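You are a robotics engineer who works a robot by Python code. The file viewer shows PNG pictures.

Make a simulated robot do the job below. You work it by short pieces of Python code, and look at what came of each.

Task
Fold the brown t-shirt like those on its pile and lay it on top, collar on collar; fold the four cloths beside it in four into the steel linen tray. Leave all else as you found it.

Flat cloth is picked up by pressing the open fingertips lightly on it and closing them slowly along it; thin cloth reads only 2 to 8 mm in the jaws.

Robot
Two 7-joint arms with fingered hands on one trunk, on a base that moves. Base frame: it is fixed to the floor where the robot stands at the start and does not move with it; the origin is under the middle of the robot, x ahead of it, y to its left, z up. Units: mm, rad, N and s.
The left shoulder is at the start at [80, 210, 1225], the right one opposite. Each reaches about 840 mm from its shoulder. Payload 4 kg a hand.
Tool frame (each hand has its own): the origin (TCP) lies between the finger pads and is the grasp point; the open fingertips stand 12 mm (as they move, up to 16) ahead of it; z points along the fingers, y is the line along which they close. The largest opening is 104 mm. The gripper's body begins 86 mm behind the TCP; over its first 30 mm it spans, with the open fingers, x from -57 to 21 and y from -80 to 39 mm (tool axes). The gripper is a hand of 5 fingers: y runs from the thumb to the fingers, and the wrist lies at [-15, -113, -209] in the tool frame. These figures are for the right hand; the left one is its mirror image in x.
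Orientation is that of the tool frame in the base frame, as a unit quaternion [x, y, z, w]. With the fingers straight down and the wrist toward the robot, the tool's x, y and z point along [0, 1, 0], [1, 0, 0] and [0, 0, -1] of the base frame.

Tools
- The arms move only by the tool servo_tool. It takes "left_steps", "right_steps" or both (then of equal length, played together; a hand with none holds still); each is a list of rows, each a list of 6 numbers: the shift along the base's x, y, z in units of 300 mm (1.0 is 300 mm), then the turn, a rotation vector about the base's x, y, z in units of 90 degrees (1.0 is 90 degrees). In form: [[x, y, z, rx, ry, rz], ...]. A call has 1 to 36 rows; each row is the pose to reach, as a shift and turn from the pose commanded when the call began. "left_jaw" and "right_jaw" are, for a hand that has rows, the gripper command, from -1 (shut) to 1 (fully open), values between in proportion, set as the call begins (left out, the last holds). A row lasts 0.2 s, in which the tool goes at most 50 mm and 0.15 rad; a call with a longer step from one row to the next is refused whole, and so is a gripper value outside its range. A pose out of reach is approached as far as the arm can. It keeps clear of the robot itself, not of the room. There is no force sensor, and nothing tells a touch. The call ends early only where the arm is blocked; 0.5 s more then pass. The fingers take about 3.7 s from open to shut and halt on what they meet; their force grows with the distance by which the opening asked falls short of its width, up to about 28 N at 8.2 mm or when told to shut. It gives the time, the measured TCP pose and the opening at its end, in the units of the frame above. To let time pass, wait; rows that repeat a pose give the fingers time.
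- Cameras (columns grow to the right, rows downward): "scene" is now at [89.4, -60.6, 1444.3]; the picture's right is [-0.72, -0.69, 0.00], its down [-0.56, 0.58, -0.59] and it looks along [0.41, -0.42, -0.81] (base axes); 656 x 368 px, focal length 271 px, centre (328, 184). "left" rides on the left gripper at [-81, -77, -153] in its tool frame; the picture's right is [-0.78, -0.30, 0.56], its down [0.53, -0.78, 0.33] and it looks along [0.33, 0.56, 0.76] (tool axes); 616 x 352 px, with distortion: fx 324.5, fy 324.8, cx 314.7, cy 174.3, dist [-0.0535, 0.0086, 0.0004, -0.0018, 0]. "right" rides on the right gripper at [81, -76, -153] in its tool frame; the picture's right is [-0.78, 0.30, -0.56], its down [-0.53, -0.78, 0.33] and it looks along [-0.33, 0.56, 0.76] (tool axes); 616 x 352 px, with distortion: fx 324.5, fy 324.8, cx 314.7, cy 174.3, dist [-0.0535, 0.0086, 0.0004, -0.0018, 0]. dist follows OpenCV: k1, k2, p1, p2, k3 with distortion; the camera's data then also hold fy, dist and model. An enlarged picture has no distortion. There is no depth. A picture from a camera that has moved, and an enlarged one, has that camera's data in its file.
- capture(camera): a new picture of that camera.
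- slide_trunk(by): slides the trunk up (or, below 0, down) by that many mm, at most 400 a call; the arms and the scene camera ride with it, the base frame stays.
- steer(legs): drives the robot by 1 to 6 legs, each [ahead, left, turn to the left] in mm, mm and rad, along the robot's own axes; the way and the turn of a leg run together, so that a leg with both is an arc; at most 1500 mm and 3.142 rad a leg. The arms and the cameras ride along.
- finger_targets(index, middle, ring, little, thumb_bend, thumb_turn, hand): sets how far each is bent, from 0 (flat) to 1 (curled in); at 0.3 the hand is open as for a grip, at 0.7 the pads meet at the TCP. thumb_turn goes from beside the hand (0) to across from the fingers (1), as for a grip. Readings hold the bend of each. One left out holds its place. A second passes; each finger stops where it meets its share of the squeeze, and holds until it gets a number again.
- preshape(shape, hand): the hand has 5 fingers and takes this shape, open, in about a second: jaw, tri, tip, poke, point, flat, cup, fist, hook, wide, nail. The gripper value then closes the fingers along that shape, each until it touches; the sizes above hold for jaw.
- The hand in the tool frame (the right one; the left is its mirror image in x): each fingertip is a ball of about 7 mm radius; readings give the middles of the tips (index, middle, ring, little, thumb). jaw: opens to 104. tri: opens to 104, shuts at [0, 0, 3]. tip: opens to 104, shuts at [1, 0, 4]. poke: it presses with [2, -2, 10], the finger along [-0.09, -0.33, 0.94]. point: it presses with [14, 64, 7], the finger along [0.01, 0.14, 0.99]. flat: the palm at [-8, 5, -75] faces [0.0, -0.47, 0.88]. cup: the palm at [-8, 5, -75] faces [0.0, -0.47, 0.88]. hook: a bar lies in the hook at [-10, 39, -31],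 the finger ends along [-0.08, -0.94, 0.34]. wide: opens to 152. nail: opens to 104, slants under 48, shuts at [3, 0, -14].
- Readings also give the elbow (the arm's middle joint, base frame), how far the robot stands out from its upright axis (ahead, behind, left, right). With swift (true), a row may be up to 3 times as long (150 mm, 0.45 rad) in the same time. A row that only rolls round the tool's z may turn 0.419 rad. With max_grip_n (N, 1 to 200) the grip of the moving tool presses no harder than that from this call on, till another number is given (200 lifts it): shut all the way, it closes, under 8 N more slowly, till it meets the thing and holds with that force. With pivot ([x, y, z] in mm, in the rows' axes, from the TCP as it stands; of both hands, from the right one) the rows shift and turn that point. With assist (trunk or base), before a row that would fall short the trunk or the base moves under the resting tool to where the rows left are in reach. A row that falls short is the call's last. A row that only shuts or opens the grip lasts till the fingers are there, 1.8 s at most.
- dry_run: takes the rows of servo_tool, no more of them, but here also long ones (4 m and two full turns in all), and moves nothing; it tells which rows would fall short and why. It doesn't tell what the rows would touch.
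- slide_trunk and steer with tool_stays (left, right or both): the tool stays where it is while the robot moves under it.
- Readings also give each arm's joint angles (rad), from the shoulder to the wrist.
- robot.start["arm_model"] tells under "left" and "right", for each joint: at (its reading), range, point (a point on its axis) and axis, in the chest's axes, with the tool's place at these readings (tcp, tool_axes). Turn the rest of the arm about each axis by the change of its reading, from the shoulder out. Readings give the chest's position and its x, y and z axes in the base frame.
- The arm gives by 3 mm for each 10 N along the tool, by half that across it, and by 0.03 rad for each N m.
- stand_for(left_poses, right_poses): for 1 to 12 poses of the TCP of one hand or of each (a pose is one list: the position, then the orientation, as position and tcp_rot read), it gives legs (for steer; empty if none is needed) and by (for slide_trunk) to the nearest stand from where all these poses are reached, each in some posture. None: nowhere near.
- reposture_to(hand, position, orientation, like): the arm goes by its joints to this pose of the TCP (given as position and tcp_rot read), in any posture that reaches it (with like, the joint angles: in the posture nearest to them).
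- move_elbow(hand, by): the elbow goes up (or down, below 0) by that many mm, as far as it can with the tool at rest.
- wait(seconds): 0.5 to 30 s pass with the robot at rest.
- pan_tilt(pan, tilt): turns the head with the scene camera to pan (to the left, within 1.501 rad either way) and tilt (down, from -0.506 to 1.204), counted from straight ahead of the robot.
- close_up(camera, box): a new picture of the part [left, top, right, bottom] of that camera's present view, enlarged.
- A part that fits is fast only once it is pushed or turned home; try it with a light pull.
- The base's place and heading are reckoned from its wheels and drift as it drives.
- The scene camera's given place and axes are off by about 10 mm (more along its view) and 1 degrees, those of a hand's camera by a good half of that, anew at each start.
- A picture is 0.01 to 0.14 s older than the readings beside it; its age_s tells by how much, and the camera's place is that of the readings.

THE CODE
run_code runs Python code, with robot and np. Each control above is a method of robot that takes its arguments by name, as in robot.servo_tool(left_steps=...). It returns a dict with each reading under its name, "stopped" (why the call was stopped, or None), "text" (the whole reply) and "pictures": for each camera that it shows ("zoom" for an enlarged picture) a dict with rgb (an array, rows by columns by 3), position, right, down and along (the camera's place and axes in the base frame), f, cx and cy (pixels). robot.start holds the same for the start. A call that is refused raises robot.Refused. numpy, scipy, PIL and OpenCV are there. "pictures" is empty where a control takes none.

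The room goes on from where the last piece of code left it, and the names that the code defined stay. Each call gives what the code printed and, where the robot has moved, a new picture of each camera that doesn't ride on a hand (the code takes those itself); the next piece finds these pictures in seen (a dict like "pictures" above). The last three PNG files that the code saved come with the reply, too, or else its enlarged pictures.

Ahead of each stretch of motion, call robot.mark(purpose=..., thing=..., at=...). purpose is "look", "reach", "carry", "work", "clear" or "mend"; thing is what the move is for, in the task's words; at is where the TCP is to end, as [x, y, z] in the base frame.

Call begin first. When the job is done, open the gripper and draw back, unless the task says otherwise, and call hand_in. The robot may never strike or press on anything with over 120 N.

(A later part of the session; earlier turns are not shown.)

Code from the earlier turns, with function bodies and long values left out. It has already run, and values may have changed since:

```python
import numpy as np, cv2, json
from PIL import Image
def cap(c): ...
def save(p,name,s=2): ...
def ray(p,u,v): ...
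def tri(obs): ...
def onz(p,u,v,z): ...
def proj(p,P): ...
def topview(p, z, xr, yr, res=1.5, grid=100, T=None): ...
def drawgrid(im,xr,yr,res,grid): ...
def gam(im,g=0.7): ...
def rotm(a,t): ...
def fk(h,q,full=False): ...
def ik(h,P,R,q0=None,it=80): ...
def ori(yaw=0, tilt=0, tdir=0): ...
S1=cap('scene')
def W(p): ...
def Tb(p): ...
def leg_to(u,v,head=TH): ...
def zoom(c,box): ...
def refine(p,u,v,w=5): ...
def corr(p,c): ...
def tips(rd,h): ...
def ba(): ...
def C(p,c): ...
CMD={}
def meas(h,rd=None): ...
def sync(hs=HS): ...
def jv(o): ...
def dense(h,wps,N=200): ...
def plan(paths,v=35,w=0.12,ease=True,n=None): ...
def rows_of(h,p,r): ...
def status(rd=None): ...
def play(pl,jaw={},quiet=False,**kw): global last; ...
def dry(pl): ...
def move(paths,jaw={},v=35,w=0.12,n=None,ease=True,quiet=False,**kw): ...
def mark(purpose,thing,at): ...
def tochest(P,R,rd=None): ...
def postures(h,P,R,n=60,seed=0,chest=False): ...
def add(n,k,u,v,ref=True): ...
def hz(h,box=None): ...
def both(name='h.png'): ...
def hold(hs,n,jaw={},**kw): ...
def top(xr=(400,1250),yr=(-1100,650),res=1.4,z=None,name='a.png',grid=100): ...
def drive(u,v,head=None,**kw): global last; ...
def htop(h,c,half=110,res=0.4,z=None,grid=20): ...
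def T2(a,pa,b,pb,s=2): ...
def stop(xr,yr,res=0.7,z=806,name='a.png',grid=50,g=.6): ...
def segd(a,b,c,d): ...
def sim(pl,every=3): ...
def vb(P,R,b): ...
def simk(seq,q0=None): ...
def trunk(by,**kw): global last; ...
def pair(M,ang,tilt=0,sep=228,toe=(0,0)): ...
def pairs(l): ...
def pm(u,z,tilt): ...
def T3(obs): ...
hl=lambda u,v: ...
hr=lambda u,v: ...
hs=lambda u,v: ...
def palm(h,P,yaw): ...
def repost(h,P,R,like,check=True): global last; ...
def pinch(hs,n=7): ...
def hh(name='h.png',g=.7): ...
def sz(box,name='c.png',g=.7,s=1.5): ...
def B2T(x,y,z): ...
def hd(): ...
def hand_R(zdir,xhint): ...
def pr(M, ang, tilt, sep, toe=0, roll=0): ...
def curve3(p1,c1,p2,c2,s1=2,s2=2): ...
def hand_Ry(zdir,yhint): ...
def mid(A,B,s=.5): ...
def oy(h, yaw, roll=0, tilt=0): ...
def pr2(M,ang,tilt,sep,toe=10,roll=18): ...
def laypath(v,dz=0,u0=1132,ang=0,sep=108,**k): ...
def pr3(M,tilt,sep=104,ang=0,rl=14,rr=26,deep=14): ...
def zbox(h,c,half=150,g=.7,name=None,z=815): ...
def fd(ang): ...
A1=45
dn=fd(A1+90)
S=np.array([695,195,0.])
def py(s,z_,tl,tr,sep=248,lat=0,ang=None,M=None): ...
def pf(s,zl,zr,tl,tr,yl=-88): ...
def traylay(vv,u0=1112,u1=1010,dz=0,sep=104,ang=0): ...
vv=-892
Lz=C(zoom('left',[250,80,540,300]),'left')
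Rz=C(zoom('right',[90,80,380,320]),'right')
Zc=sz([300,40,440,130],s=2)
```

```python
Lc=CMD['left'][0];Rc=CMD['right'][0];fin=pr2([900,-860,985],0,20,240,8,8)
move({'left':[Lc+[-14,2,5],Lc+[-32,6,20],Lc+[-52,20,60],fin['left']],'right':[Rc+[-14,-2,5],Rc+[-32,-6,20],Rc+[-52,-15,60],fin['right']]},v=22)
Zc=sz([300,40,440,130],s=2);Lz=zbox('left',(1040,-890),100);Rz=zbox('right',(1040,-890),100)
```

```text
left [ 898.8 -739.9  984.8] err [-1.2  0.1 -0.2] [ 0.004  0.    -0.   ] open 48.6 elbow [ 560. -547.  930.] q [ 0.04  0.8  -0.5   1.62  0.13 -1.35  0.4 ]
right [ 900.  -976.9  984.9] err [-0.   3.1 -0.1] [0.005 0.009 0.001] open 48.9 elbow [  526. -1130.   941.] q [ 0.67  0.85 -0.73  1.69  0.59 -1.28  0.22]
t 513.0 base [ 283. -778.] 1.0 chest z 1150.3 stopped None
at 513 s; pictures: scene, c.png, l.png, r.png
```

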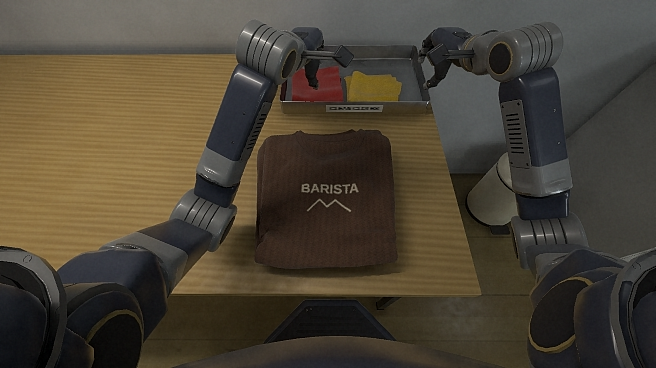

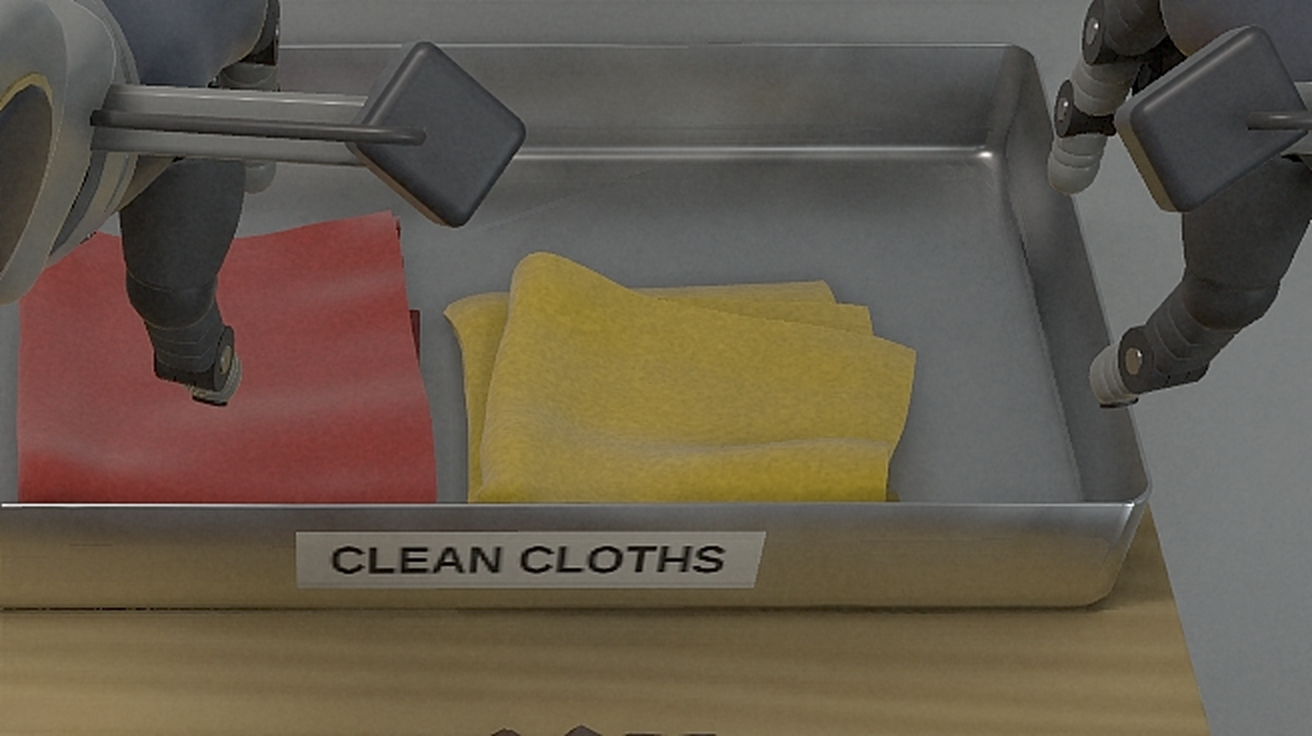

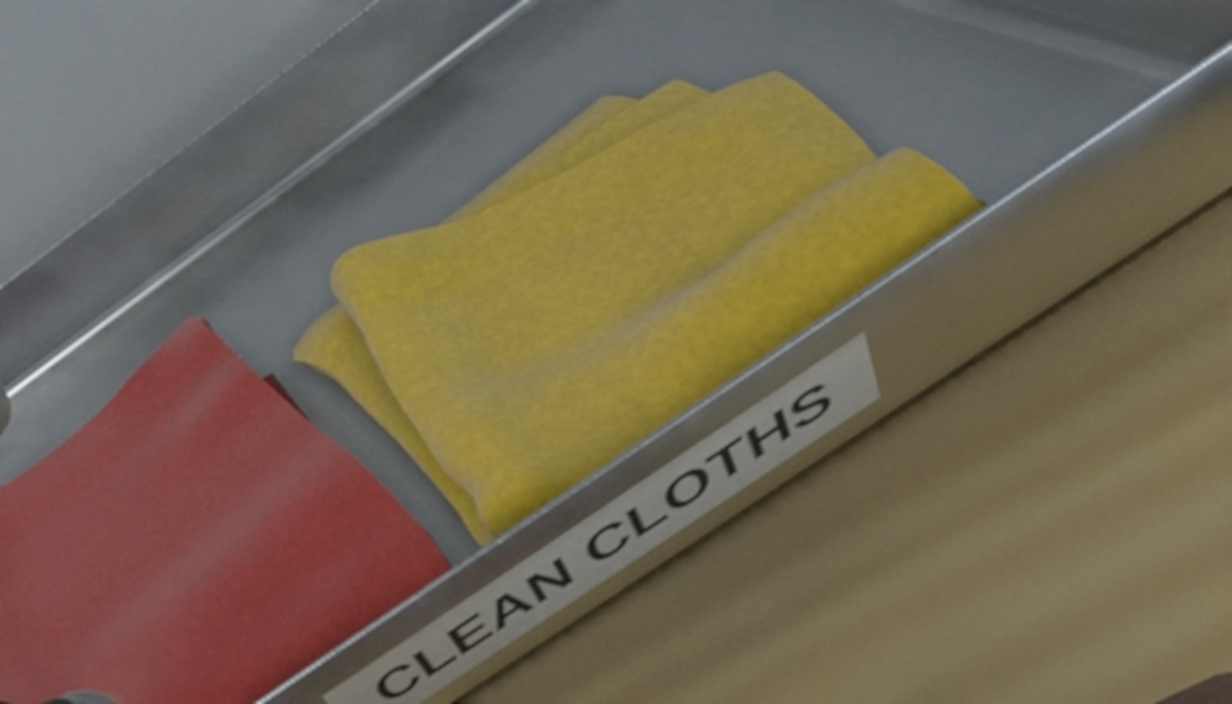

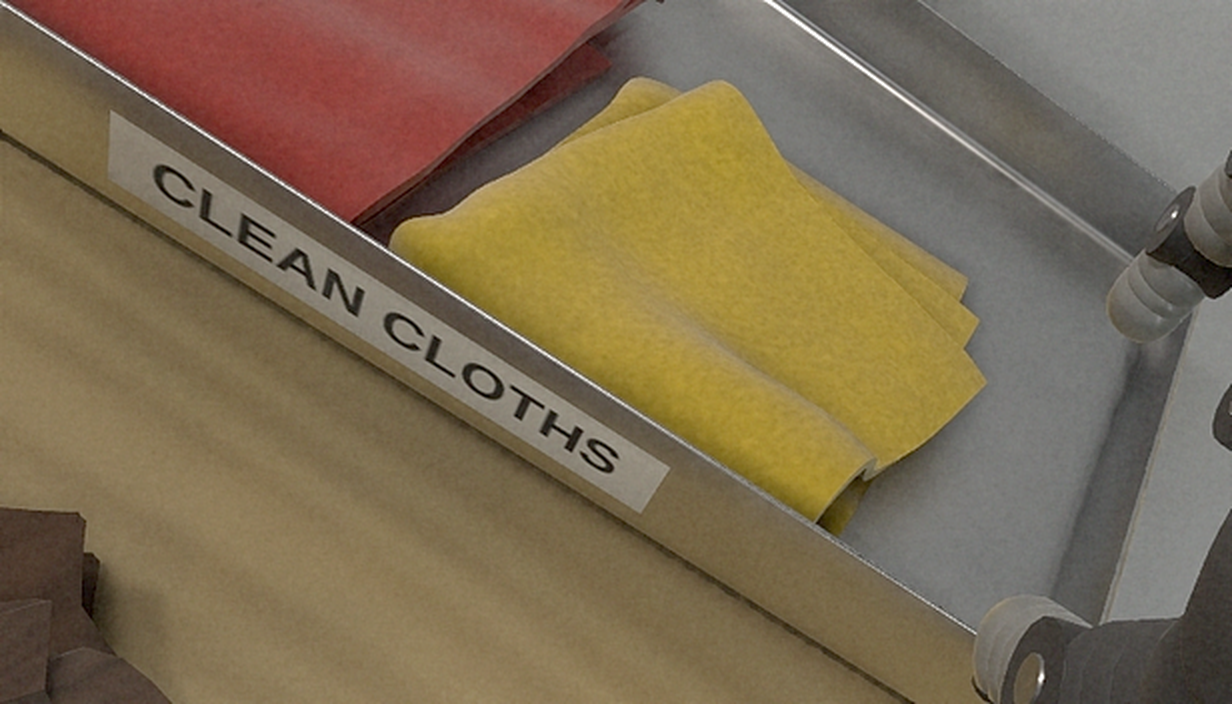

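```python
for n_,a,l_,r_ in [('top',(915,351),(775,71),(986,381)),('2nd',(868,306),(680,80),(979,319)),('3rd',(826,282),(605,96),(968,277)),('FLtop',(535,254),(338,258),(722,82)),('FLlow',(447,310),(296,355),(632,80)),('humpR',(888,440),(905,150),(872,462))]:
    print(n_,T3([(Zc,a[0]/2,a[1]/2),(Lz,l_[0]/2,l_[1]/2),(Rz,r_[0]/2,r_[1]/2)]))
curve3(Lz,[(640,320),(720,265),(800,200)],Rz,[(600,250),(680,315),(760,375),(820,415),(870,460)])
```

```text
top (array([1064.9, -982.5,  822.2]), [0.6, 0.6, 1.1])
2nd (array([1093.4, -968.9,  818.9]), [0.2, 1.4, 1.5])
3rd (array([1122.4, -957.7,  808.2]), [1.0, 0.9, 1.8])
FLtop (array([1098.2, -841. ,  837.8]), [0.9, 0.2, 0.9])
FLlow (array([1101.7, -809.7,  809.9]), [0.7, 0.5, 1.2])
humpR (array([ 986.9, -959.1,  846. ]), [1.1, 1.0, 0.6])
(640, 320) [([1031.1, -900.4, 798.3], 0.0)]
(720, 265) [([1015.1, -920.9, 816.4], 0.0)]
(800, 200) [([977.1, -924.1, 862.1], 0.0)]
at 513 s; pictures: none, as the robot has not moved
```

```python
mark('mend','yellow cloth',[1056,-974,815])
last=robot.preshape(shape='poke',hand='right');print(last['right_fingertips'])
tipv=np.array(last['right_fingertips'][0]);OP=oy('right',15,5,24)
def pk(P): return (np.array(P,float)-OP@tipv,OP)
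print((OP@(np.array(last['right_fingertips'])-tipv).T).T.round(0))
pl=plan({'right':[pk([1030,-975,900]),pk([1056,-975,845]),pk([1056,-975,811]),pk([1094,-974,811])]},v=25);r=dry(pl);sim(pl,4)
```

```text
[[3.6, 3.6, 4.2], [-8.6, -3.5, -45.0], [-25.2, -6.4, -51.9], [-37.7, -7.8, -54.8], [10.3, 0.8, -37.9]]
[[  0.   0.   0.]
 [-21. -23.  41.]
 [-21. -40.  45.]
 [-20. -53.  46.]
 [-20.  -2.  38.]]
14 rows: every row is in reach
right fingertips at the last pose, as now bent (base frame): [[627.0, -1323.0, 811.0], [600.0, -1335.0, 852.0], [592.0, -1350.0, 856.0], [588.0, -1363.0, 857.0], [608.0, -1316.0, 849.0]]
0  l [ 900. -740.  985.] e0/0.00 elb[ 283.  228. -219.] q4 1.60 q6 -1.35 | r [ 910. -980.  982.] e0/0.00 elb[ 240. -353. -207.] q4 1.65 q6 -1.23 | gap 98 4 4
4  l [ 900. -740.  985.] e0/0.00 elb[ 283.  228. -219.] q4 1.60 q6 -1.35 | r [ 991. -980.  939.] e0/0.00 elb[ 266. -342. -192.] q4 1.25 q6 -0.93 | gap 136 4 4
8  l [ 900. -740.  985.] e0/0.00 elb[ 283.  228. -219.] q4 1.60 q6 -1.35 | r [1046. -980.  870.] e0/0.00 elb[ 290. -321. -181.] q4 0.84 q6 -0.65 | gap 158 3 4
12  l [ 900. -740.  985.] e0/0.00 elb[ 283.  228. -219.] q4 1.60 q6 -1.35 | r [1077. -979.  813.] e0/0.00 elb[ 317. -290. -163.] q4 0.44 q6 -0.48 | gap 167 3 4
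13  l [ 900. -740.  985.] e0/0.00 elb[ 283.  228. -219.] q4 1.60 q6 -1.35 | r [1090. -979.  813.] e0/0.00 elb[ 333. -276. -144.] q4 0.26 q6 -0.47 | gap 169 3 4
at 515 s; pictures: scene
```

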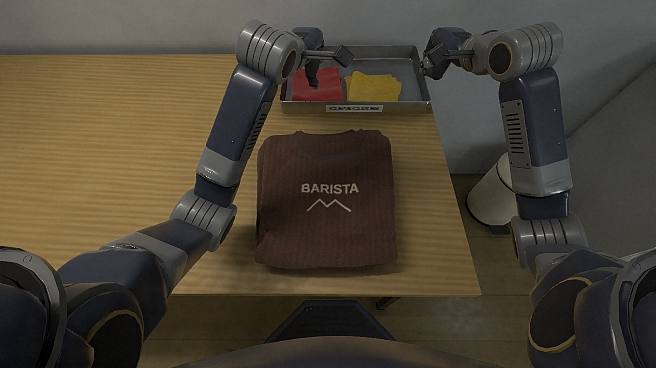

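```python
import inspect
print(status())
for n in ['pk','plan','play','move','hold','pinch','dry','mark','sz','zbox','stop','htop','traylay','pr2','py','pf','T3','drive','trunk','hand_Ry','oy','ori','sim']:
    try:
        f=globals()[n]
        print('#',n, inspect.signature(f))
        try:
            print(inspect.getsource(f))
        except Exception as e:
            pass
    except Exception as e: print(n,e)
stop((880,1260),(-1120,-580),0.6,z=830)
```

```text
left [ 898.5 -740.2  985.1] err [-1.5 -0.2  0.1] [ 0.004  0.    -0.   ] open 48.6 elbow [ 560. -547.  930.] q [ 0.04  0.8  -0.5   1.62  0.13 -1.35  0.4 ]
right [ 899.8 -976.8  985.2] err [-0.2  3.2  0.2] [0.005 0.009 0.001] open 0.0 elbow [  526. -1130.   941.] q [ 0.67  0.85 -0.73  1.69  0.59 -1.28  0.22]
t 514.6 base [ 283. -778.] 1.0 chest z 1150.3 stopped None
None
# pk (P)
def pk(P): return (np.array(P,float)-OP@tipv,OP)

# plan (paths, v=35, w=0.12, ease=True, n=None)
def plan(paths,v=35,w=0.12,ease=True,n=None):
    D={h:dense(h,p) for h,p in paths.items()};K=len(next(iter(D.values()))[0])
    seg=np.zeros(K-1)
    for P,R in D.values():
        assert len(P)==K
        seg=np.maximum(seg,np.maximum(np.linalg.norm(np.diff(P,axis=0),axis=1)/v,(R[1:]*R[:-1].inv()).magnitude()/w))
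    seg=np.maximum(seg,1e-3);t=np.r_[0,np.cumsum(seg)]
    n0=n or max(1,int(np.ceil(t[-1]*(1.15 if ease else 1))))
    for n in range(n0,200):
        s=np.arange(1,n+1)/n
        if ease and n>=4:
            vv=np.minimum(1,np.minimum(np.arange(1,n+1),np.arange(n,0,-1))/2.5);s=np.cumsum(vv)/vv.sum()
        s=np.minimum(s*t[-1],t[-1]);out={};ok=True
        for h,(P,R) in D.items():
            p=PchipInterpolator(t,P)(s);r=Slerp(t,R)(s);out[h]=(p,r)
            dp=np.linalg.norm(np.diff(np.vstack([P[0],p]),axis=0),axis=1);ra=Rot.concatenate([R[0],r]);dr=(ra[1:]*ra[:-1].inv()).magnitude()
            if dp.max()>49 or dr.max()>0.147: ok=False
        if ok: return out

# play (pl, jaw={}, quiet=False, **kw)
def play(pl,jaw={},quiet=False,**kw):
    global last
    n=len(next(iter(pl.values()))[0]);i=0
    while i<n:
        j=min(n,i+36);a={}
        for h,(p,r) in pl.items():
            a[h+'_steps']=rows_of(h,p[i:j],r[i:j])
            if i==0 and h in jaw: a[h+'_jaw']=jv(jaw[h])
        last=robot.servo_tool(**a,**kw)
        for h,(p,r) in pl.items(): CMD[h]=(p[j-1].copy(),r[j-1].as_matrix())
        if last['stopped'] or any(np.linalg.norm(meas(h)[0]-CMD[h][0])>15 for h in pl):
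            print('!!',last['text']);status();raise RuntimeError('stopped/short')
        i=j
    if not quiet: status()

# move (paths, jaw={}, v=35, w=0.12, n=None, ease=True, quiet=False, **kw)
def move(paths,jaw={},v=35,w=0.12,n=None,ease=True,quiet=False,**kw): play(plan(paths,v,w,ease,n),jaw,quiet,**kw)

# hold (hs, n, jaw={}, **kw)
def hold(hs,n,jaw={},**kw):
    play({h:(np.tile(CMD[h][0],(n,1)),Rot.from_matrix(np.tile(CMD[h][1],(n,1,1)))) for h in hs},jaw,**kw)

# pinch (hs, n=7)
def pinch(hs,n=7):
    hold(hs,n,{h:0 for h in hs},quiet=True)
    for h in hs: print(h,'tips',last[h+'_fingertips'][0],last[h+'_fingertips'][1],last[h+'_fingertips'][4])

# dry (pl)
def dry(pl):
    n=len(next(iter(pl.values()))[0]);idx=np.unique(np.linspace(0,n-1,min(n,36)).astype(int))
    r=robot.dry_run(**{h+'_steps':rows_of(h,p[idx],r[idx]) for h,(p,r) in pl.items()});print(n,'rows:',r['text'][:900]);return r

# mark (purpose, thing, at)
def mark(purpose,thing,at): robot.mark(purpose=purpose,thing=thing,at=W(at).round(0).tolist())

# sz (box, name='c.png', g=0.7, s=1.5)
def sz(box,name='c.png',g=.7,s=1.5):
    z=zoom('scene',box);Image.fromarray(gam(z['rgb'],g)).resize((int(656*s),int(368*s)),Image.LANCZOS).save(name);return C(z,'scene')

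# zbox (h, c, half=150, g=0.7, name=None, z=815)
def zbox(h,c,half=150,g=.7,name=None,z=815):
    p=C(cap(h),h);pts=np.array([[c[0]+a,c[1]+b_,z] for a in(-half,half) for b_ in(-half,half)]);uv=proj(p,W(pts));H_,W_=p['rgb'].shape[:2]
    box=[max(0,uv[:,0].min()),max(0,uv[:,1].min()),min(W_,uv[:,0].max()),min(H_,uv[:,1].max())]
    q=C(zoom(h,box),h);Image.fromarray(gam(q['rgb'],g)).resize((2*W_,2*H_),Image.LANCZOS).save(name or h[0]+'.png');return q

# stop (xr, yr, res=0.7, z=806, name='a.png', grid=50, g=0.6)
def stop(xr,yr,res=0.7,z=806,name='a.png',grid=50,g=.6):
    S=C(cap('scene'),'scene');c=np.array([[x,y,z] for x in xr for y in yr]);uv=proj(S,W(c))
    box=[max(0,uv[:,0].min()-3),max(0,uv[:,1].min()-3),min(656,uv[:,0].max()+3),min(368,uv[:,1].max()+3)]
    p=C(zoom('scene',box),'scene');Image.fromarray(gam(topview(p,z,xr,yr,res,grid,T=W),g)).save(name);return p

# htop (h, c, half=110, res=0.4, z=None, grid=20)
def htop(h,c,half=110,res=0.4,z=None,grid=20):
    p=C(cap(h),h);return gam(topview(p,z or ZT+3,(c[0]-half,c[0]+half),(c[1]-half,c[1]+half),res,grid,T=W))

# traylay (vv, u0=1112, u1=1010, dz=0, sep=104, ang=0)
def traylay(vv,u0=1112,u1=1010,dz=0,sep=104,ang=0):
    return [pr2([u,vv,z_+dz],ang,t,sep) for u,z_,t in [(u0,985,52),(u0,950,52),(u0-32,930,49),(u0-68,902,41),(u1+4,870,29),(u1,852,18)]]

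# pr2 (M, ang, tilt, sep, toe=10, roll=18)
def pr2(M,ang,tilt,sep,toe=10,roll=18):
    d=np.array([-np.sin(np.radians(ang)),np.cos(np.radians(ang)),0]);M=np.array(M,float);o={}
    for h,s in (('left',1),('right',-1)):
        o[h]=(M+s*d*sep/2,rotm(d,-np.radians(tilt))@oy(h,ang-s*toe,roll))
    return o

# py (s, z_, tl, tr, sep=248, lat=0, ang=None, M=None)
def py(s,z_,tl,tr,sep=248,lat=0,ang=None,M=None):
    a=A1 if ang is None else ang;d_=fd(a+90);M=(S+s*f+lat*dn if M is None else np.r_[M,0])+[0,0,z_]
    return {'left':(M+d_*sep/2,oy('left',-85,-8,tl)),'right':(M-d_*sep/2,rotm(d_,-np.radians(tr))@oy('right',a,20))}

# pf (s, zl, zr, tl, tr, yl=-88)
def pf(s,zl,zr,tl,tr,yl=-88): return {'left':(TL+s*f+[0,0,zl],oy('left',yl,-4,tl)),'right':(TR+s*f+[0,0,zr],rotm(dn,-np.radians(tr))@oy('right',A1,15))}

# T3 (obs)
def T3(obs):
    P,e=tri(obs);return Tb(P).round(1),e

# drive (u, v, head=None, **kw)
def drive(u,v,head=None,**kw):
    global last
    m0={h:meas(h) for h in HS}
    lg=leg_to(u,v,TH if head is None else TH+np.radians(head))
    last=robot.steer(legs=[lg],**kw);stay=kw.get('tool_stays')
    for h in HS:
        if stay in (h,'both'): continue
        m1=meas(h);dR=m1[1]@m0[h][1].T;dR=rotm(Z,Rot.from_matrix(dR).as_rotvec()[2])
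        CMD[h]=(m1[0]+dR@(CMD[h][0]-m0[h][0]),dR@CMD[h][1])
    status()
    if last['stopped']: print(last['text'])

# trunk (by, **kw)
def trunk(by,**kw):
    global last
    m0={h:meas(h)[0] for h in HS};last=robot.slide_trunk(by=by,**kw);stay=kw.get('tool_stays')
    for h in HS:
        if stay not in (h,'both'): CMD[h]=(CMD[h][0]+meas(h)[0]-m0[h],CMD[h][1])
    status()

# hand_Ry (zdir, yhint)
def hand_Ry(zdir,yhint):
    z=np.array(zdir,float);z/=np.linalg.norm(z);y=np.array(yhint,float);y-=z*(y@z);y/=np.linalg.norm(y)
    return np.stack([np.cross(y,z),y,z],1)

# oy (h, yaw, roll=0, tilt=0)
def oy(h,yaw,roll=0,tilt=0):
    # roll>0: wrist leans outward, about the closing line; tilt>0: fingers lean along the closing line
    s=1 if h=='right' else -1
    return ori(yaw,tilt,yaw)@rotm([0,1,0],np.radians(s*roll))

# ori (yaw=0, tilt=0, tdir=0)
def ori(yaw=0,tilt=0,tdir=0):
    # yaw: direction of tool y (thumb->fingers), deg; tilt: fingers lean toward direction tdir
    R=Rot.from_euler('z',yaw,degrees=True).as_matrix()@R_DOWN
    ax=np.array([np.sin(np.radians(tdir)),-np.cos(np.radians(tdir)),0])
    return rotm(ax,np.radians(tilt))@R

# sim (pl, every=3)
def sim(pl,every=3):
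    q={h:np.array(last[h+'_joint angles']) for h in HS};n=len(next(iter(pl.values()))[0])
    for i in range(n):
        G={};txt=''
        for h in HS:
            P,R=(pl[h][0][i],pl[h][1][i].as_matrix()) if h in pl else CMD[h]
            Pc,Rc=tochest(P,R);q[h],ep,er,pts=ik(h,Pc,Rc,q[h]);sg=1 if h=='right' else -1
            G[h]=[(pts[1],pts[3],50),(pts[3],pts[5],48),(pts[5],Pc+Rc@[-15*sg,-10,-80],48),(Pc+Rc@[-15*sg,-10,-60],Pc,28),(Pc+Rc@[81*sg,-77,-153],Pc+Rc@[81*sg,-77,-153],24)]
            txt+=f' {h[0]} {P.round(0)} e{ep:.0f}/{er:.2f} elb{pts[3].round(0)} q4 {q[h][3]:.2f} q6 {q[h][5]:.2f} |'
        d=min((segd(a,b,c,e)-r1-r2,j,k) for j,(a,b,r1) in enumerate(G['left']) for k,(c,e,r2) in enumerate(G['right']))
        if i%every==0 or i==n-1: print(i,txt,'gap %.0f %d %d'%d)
at 515 s; pictures: a.png
```

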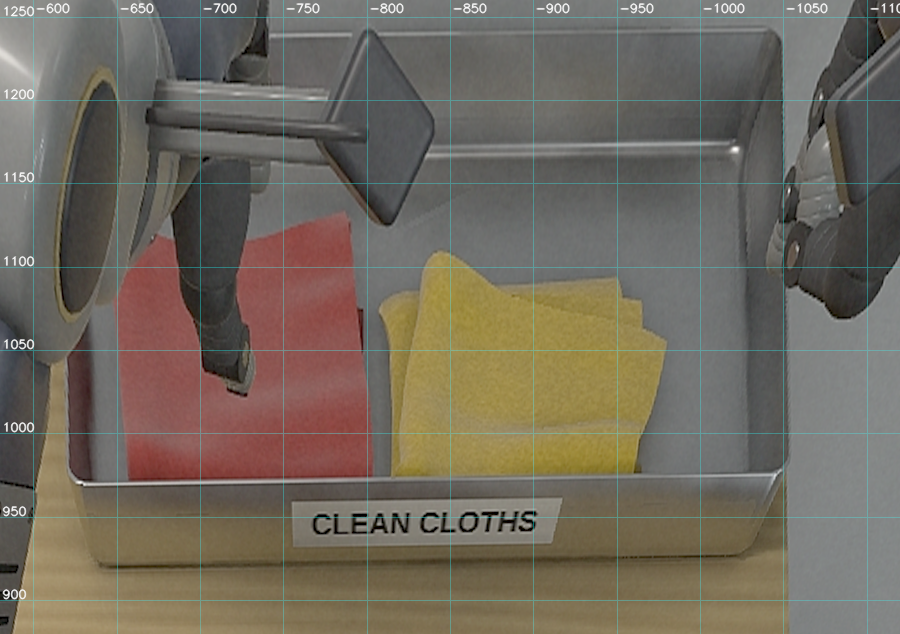

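```python
mark('reach','yellow cloth (top corner)',[1056,-975,845])
pl=plan({'right':[pk([1030,-975,900]),pk([1056,-975,845])]})
r=dry(pl)
if 'every row is in reach' in r['text']:
    play(pl)
    print(tips(last,'right'))
    qz=zbox('right',(1060,-950),90)
    ps=sz([330,60,560,190],s=2)
```

```text
7 rows: every row is in reach
right fingertips at the last pose, as now bent (base frame): [[592.0, -1309.0, 845.0], [565.0, -1321.0, 886.0], [556.0, -1336.0, 890.0], [553.0, -1349.0, 891.0], [573.0, -1302.0, 883.0]]
left [ 899.  -739.6  985.2] err [-1.   0.4  0.2] [ 0.004  0.    -0.   ] open 48.6 elbow [ 560. -547.  930.] q [ 0.04  0.81 -0.5   1.62  0.13 -1.36  0.4 ]
right [1051.9 -977.1  847.4] err [-0.4  3.   0.3] [0.001 0.005 0.003] open 0.0 elbow [  579. -1086.   965.] q [ 0.39  0.96 -0.65  0.77  0.97 -0.61 -0.42]
t 517.0 base [ 283. -778.] 1.0 chest z 1150.3 stopped None
[[  587.585 -1308.304   845.113]
 [  562.992 -1320.313   887.588]
 [  554.808 -1336.019   892.434]
 [  550.007 -1347.148   897.543]
 [  567.771 -1306.336   884.659]]
at 517 s; pictures: scene, r.png, c.png
```

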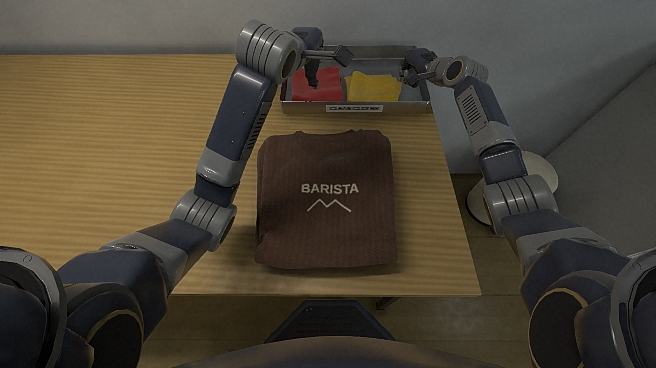

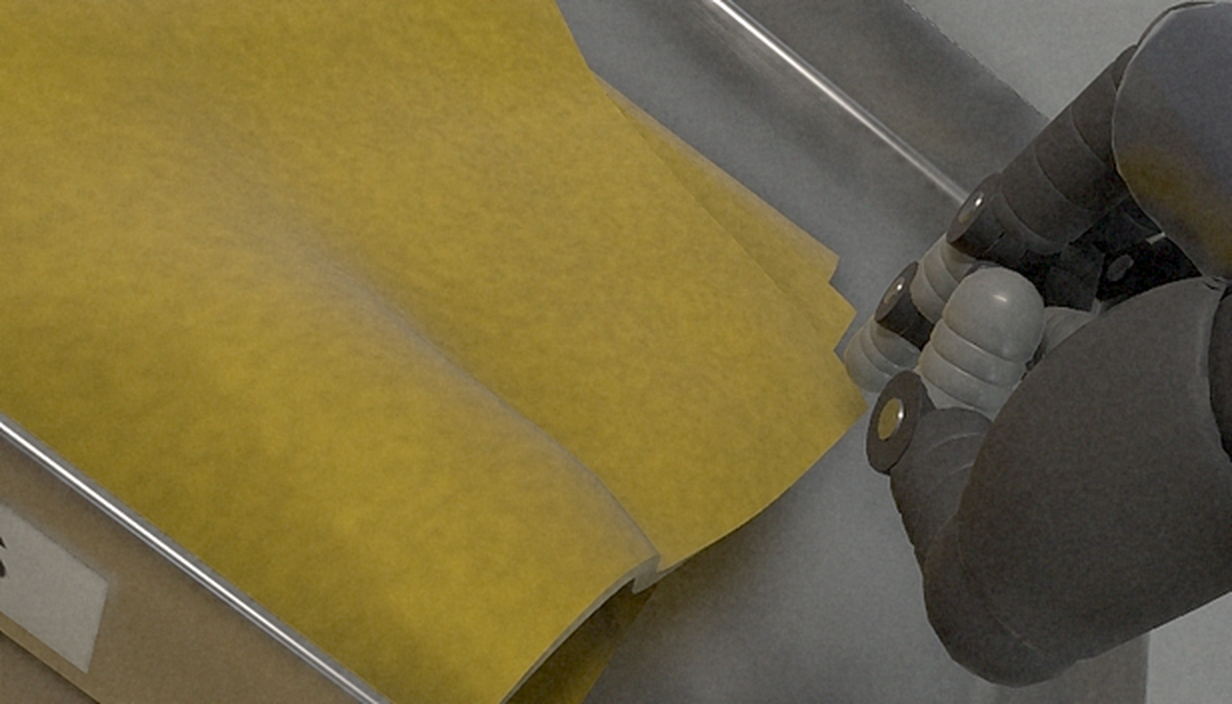

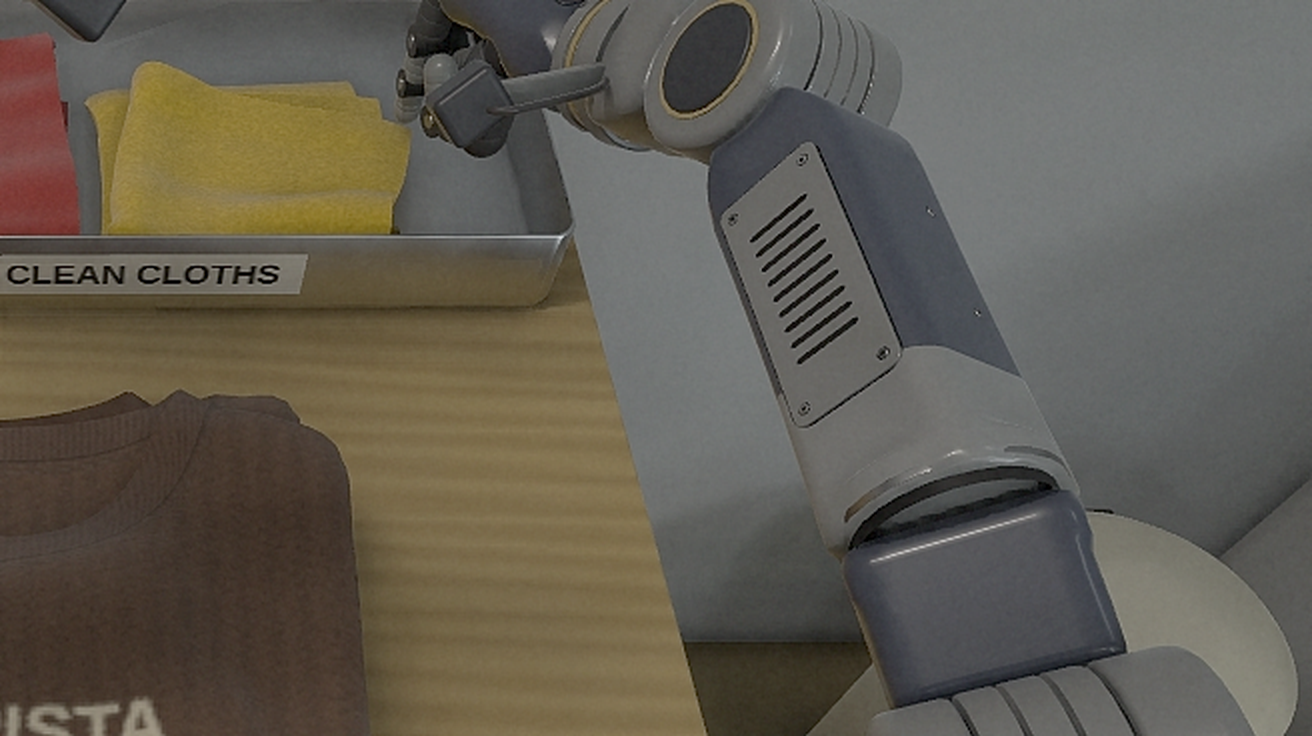

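```python
print('tip',Tb(tips(last,'right')[0]))
print('top corner',T3([(qz,866/2,404/2),(ps,410/2,130/2)]))
print('2nd',T3([(qz,857/2,313/2),(ps,378/2,99/2)]))
print('3rd',T3([(qz,839/2,257/2),(ps,349/2,82/2)]))
print('tip proj',proj(qz,tips(last,'right')[:1])*2,proj(ps,tips(last,'right')[:1])*2)
print('crest',T3([(qz,657/2,555/2),(ps,392/2,205/2)]))
for P in ([1056,-975,820],[1056,-975,811],[1050,-970,820],[1094,-974,811]):
    print(P,proj(qz,W(np.array([P],float)))*2,proj(ps,W(np.array([P],float)))*2)
```

```text
tip [1052.069 -974.712  845.113]
top corner (array([1068.4, -982.9,  819.5]), [0.8, 0.8])
2nd (array([1095.8, -969.5,  817.5]), [0.5, 0.5])
3rd (array([1118.2, -957. ,  811.5]), [0.8, 0.8])
tip proj [[876.896 363.442]] [[408.463 108.627]]
crest (array([1000.6, -963. ,  827.8]), [1.4, 1.4])
[1056, -975, 820] [[820.778 418.584]] [[397.458 143.176]]
[1056, -975, 811] [[800.13  439.895]] [[393.769 156.85 ]]
[1050, -970, 820] [[792.177 421.63 ]] [[389.337 150.695]]
[1094, -974, 811] [[853.448 343.78 ]] [[384.212 110.061]]
at 517 s; pictures: none, as the robot has not moved
```

```python
mark('work','yellow cloth (top corner)',[1096,-975,812])
move({'right':[pk([1061,-976,811])]},v=15,quiet=True)
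print('tip',Tb(tips(last,'right')[0]))
move({'right':[pk([1099,-975,811])]},v=9,quiet=True)
print('tip',Tb(tips(last,'right')[0]))
qz=zbox('right',(1060,-950),100)
ps=sz([330,60,560,190],s=2)
```

```text
tip [1056.931 -975.905  814.62 ]
tip [1097.194 -974.313  813.246]
at 520 s; pictures: scene, r.png, c.png
```

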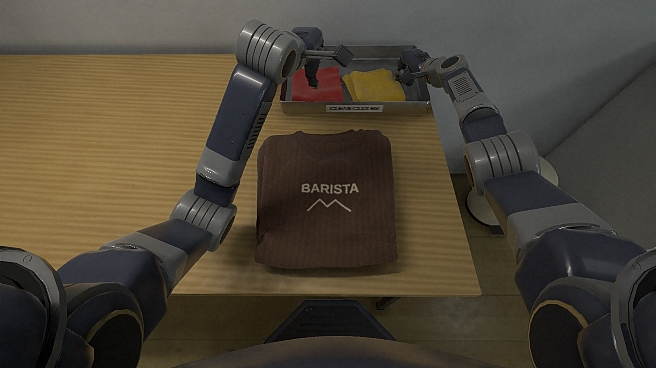

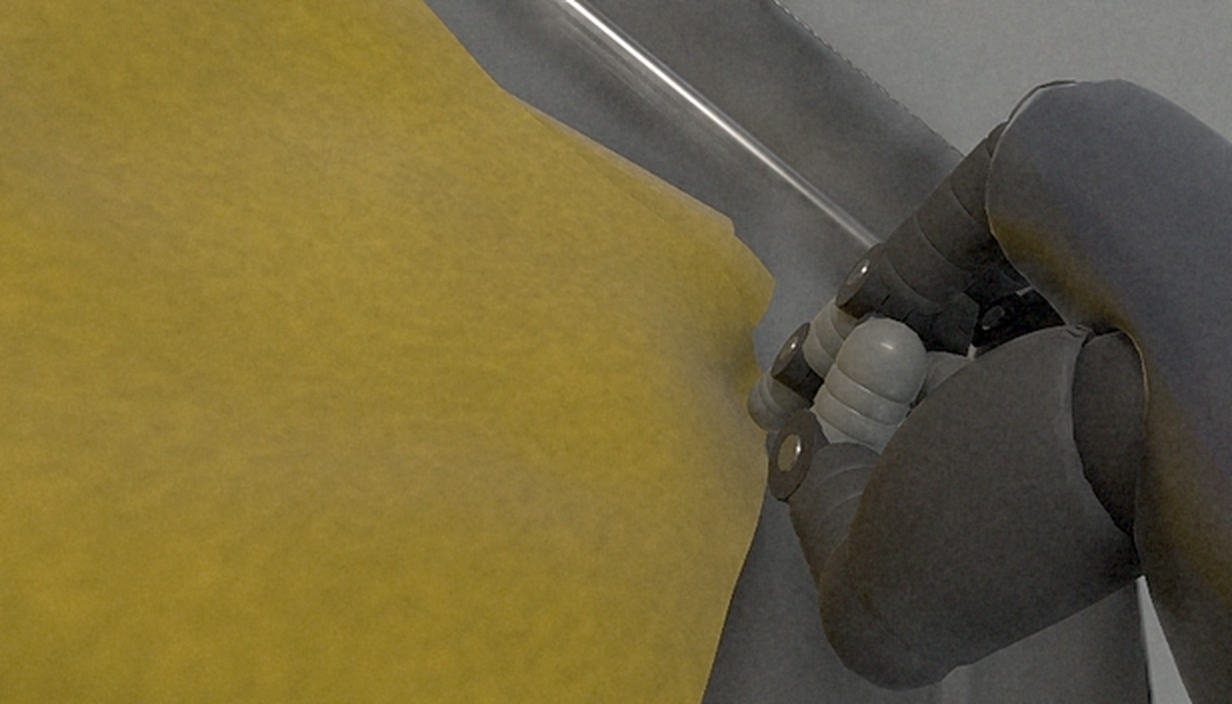

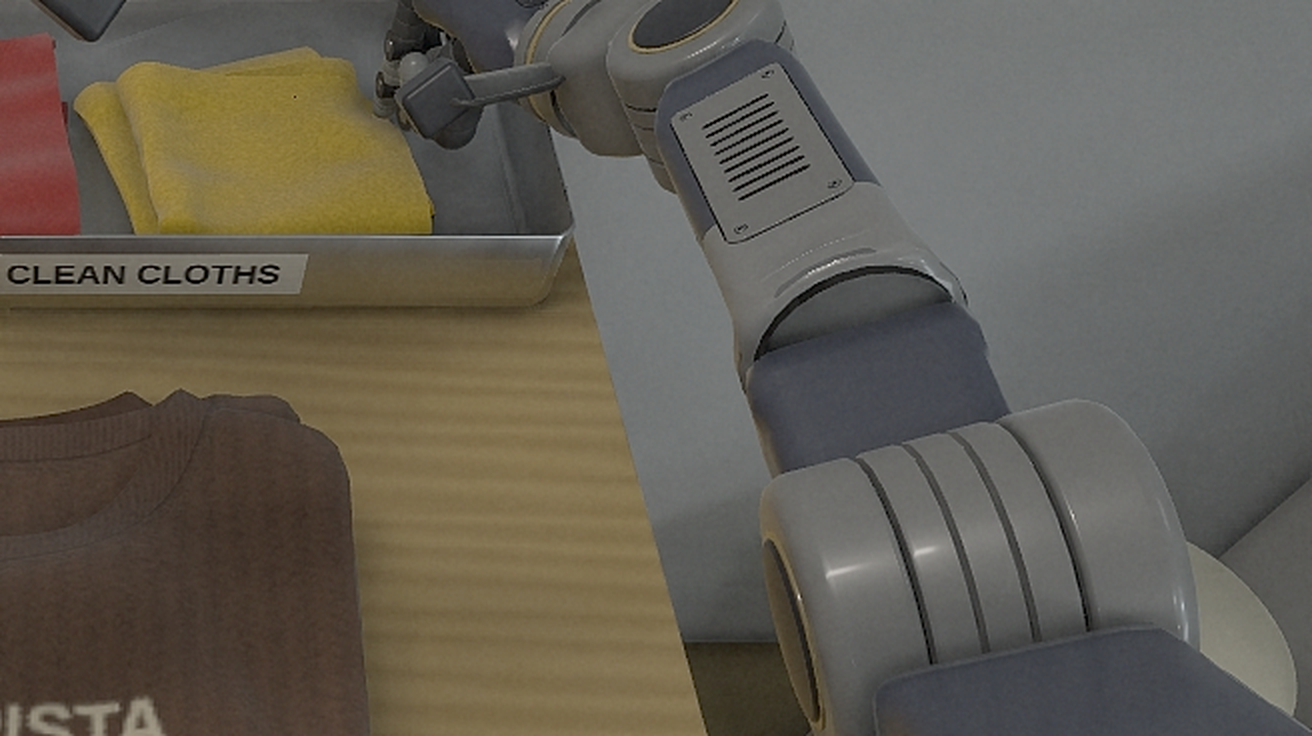

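```python
mark('clear','yellow cloth',[1030,-985,900])
move({'right':[pk([1096,-979,845]),pk([1040,-985,900])]},v=28,quiet=True)
qz=zbox('right',(1070,-930),110)
ps=sz([330,60,450,128],s=2)
stop((880,1260),(-1120,-580),0.6,z=820)
```

```text
at 521 s; pictures: scene, r.png, c.png, a.png
```

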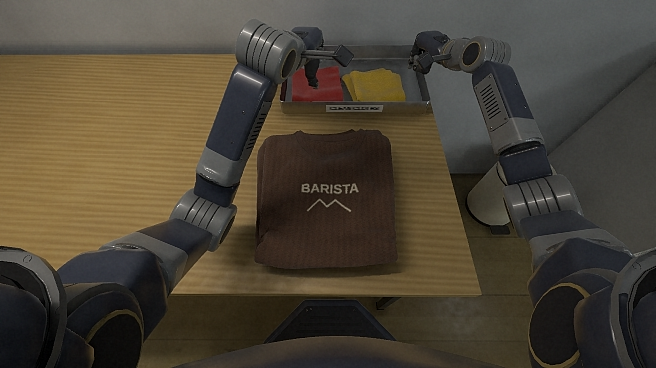

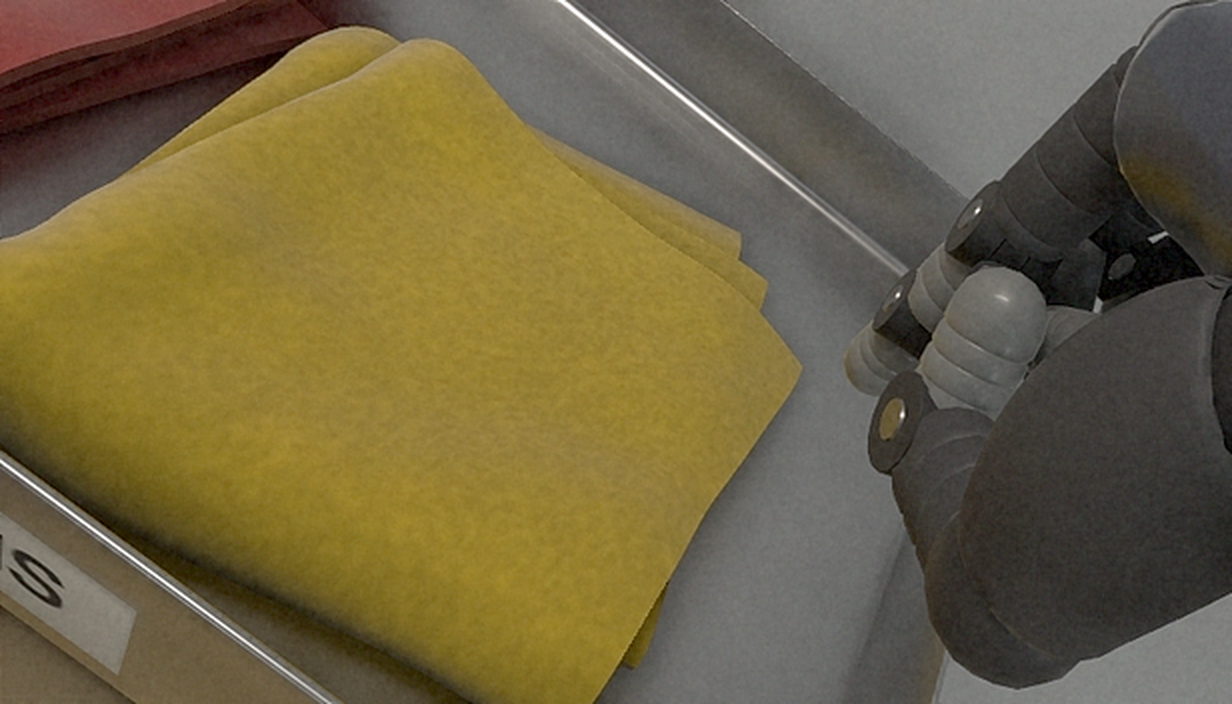

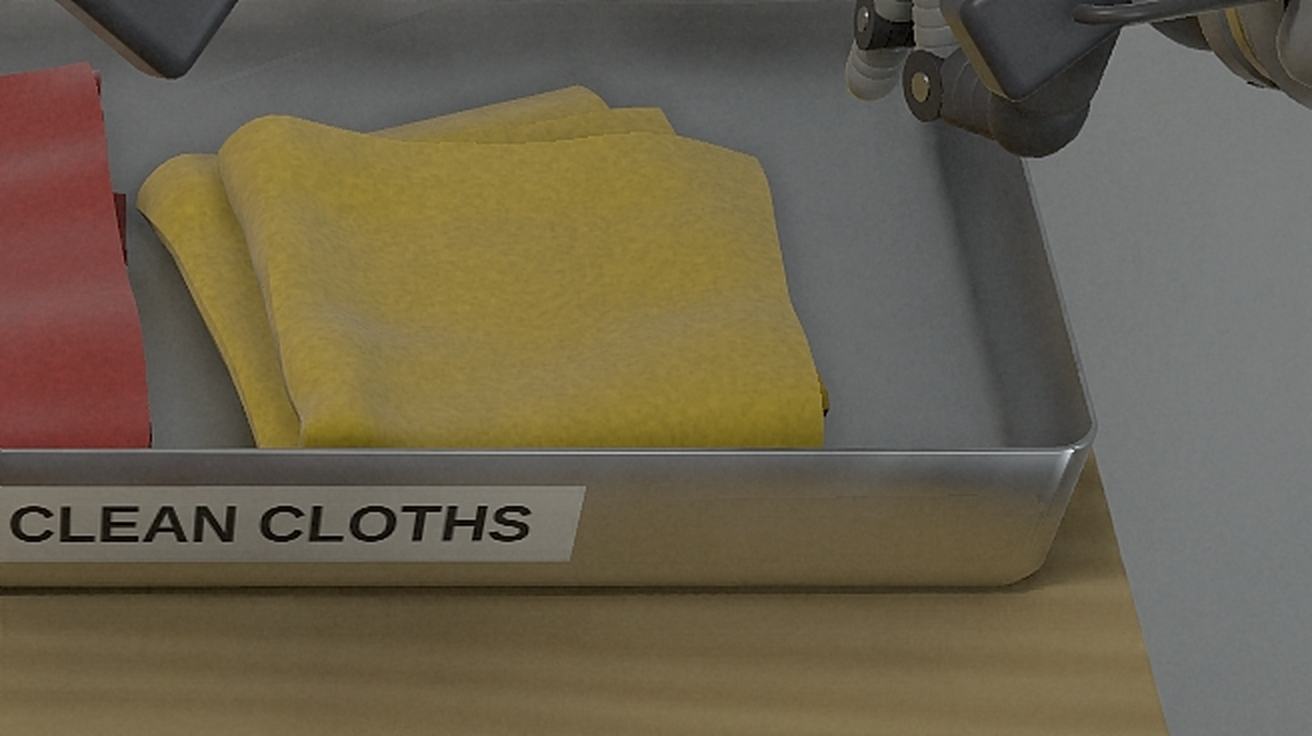

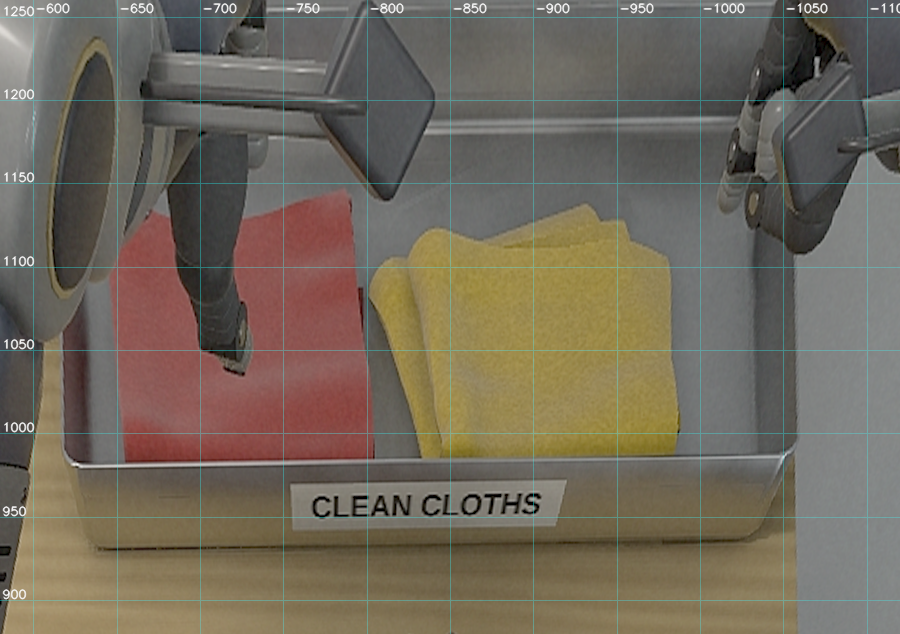

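```python
a=T3([(qz,802/2,369/2),(ps,760/2,160/2)]);b_=T3([(qz,768/2,282/2),(ps,660/2,108/2)]);c_=T3([(qz,742/2,236/2),(ps,582/2,86/2)])
print(a,b_,c_,np.linalg.norm(a[0]-c_[0]))
print(T3([(qz,428/2,40/2),(ps,265/2,116/2)]),T3([(qz,350/2,28/2),(ps,175/2,157/2)]))
print(T3([(qz,638/2,668/2),(ps,829/2,415/2)]))
```

```text
(array([1109.4, -982.1,  817. ]), [0.9, 0.9]) (array([1131.4, -955.4,  817.9]), [0.9, 0.9]) (array([1156.1, -936.5,  806.9]), [0.8, 0.8]) 66.047407216332
(array([1094.2, -836.7,  841. ]), [0.1, 0.1]) (array([1095.8, -812.3,  825.2]), [0.5, 0.5])
(array([1005.4, -989.1,  815. ]), [0.7, 0.7])
at 521 s; pictures: none, as the robot has not moved
```

```python
S_=C(cap('scene'),'scene');print({k:(np.round(v,2) if not isinstance(v,str) else v) for k,v in S_.items() if k!='rgb' and k!='dist'})
print(Tb(np.array(S_['position'])))
print(A1,f,dn,S)
import time
```

```text
{'position': array([  43.71, -860.33, 1376.93]), 'right': array([-0.37, -0.93, -0.01]), 'down': array([-0.8 ,  0.32, -0.51]), 'along': array([ 0.47, -0.19, -0.86]), 'f': np.float64(271.0), 'cx': np.float64(328.0), 'cy': np.float64(184.0), 'age_s': np.float64(0.04)}
[ 376.399 -774.861 1376.934]
45 <function sim at 0x7fbcc3a5ad40> [-0.707  0.707  0.   ] [695. 195.   0.]
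at 521 s; pictures: none, as the robot has not moved
```

```python
f=fd(45)
cand=[]
for k,v in list(globals().items()):
    if isinstance(v,dict) and 'rgb' in v and 'position' in v and v['rgb'].shape[1]==656:
        try:
            uv=proj(v,W(np.array([[700,600,805.]])))[0]
            if 0<uv[0]<656 and 0<uv[1]<368: cand.append(k);print(k,Tb(np.array(v['position'])).round(0),round(float(v['f'])),uv.round(0))
        except Exception as e: pass
import os,glob
print(sorted(glob.glob('*.png')))
```

```text
S0 [ 106.  -21. 1444.] 271 [ 14. 235.]
S1 [  98.   40. 1436.] 271 [247.  80.]
S2 [ 353. -268. 1436.] 271 [  1. 189.]
S3 [ 351. -266. 1436.] 271 [  2. 188.]
Pt [ 343. -262. 1452.] 271 [ 16. 192.]
['a.png', 'b.png', 'c.png', 'h.png', 'l.png', 'r.png', 's.png', 's0.png', 'z1.png', 'z2.png']
at 521 s; pictures: none, as the robot has not moved
```

```python
Image.fromarray(gam(S1['rgb'],.7)).resize((1312,736),Image.LANCZOS).save('c.png')
Image.fromarray(gam(topview(S1,806,(400,1250),(0,1000),1.2,100,T=W),.7)).save('a.png')
```

```text
at 521 s; pictures: c.png, a.png
```

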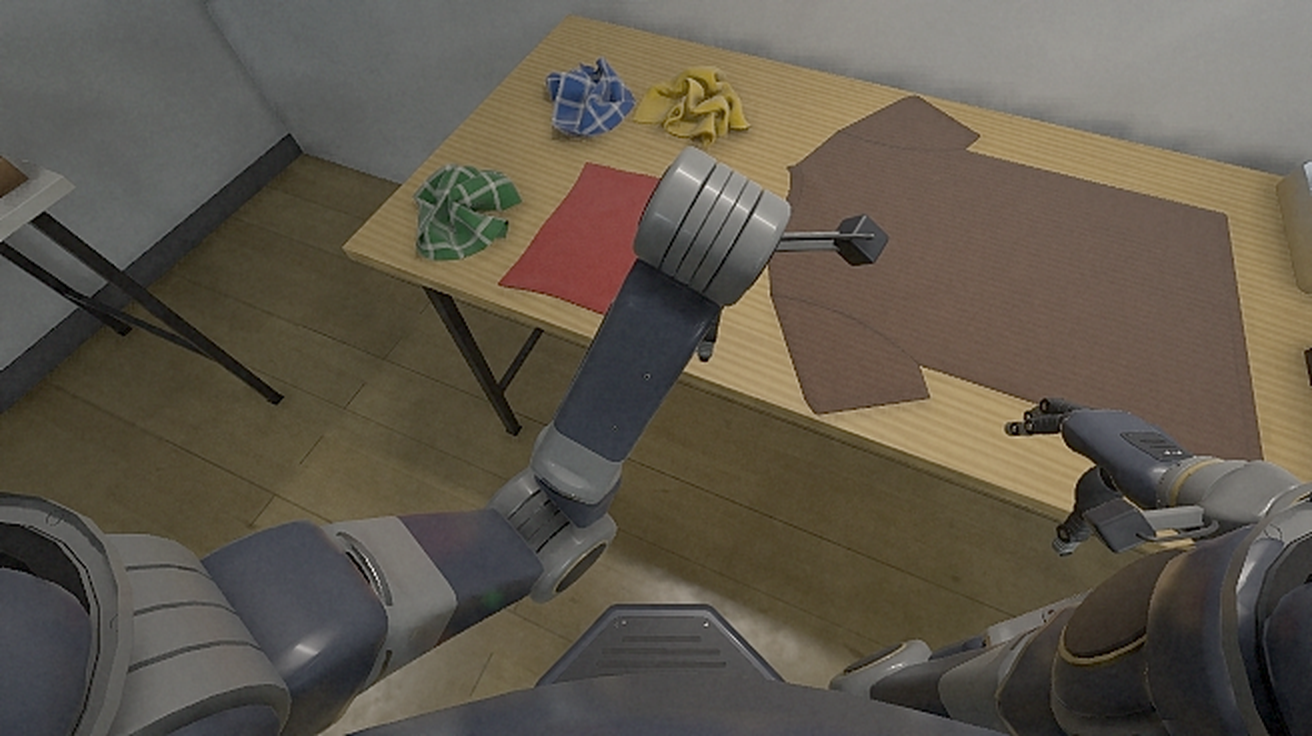

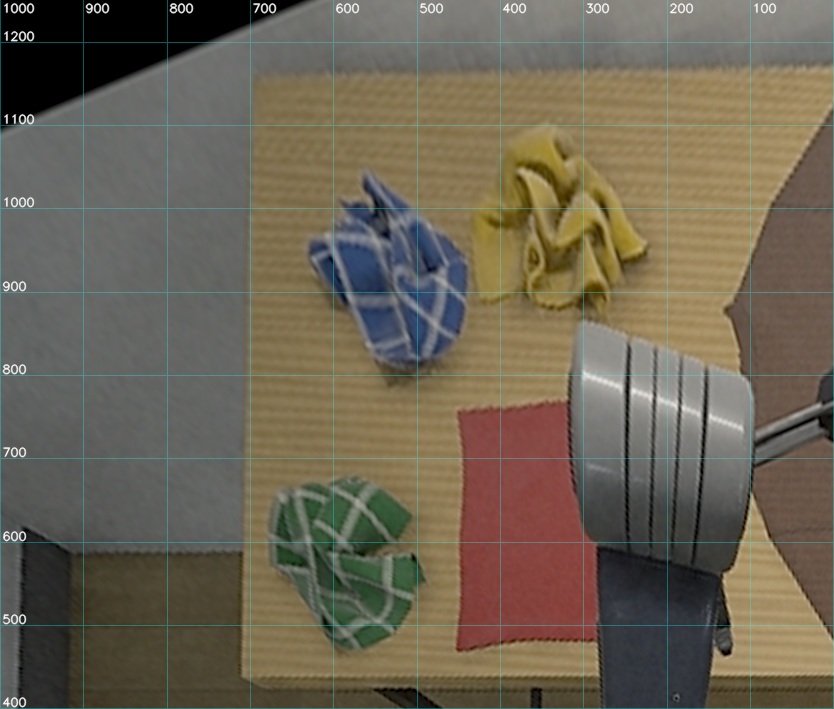

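```python
print('side leg',Tb(onz(S1,280/2,402/2,0)).round(0),'corner at z750',Tb(onz(S1,75/2,188/2,750)).round(0),'z900',Tb(onz(S1,75/2,188/2,900)).round(0),Tb(onz(S1,0,230/2,750)).round(0))
print('main leg',Tb(onz(S1,515/2,434/2,0)).round(0))
RL=(B2T(440,330,1000),oy('left',hd()-25,5,10));RR=(B2T(470,-230,1000),oy('right',hd()+15,18,20))
pl=plan({'left':[(B2T(540,150,1010),mid(CMD['left'][1],RL[1],.5)) if False else RL],'right':[RR]})
b0=(283,-778,1255)
```

```text
side leg [ 314. 1337.    0.] corner at z750 [ 394. 1303.  750.] z900 [ 329. 1027.  900.] [ 271. 1331.  750.]
main leg [496. 648.   0.]
at 521 s; pictures: none, as the robot has not moved
```

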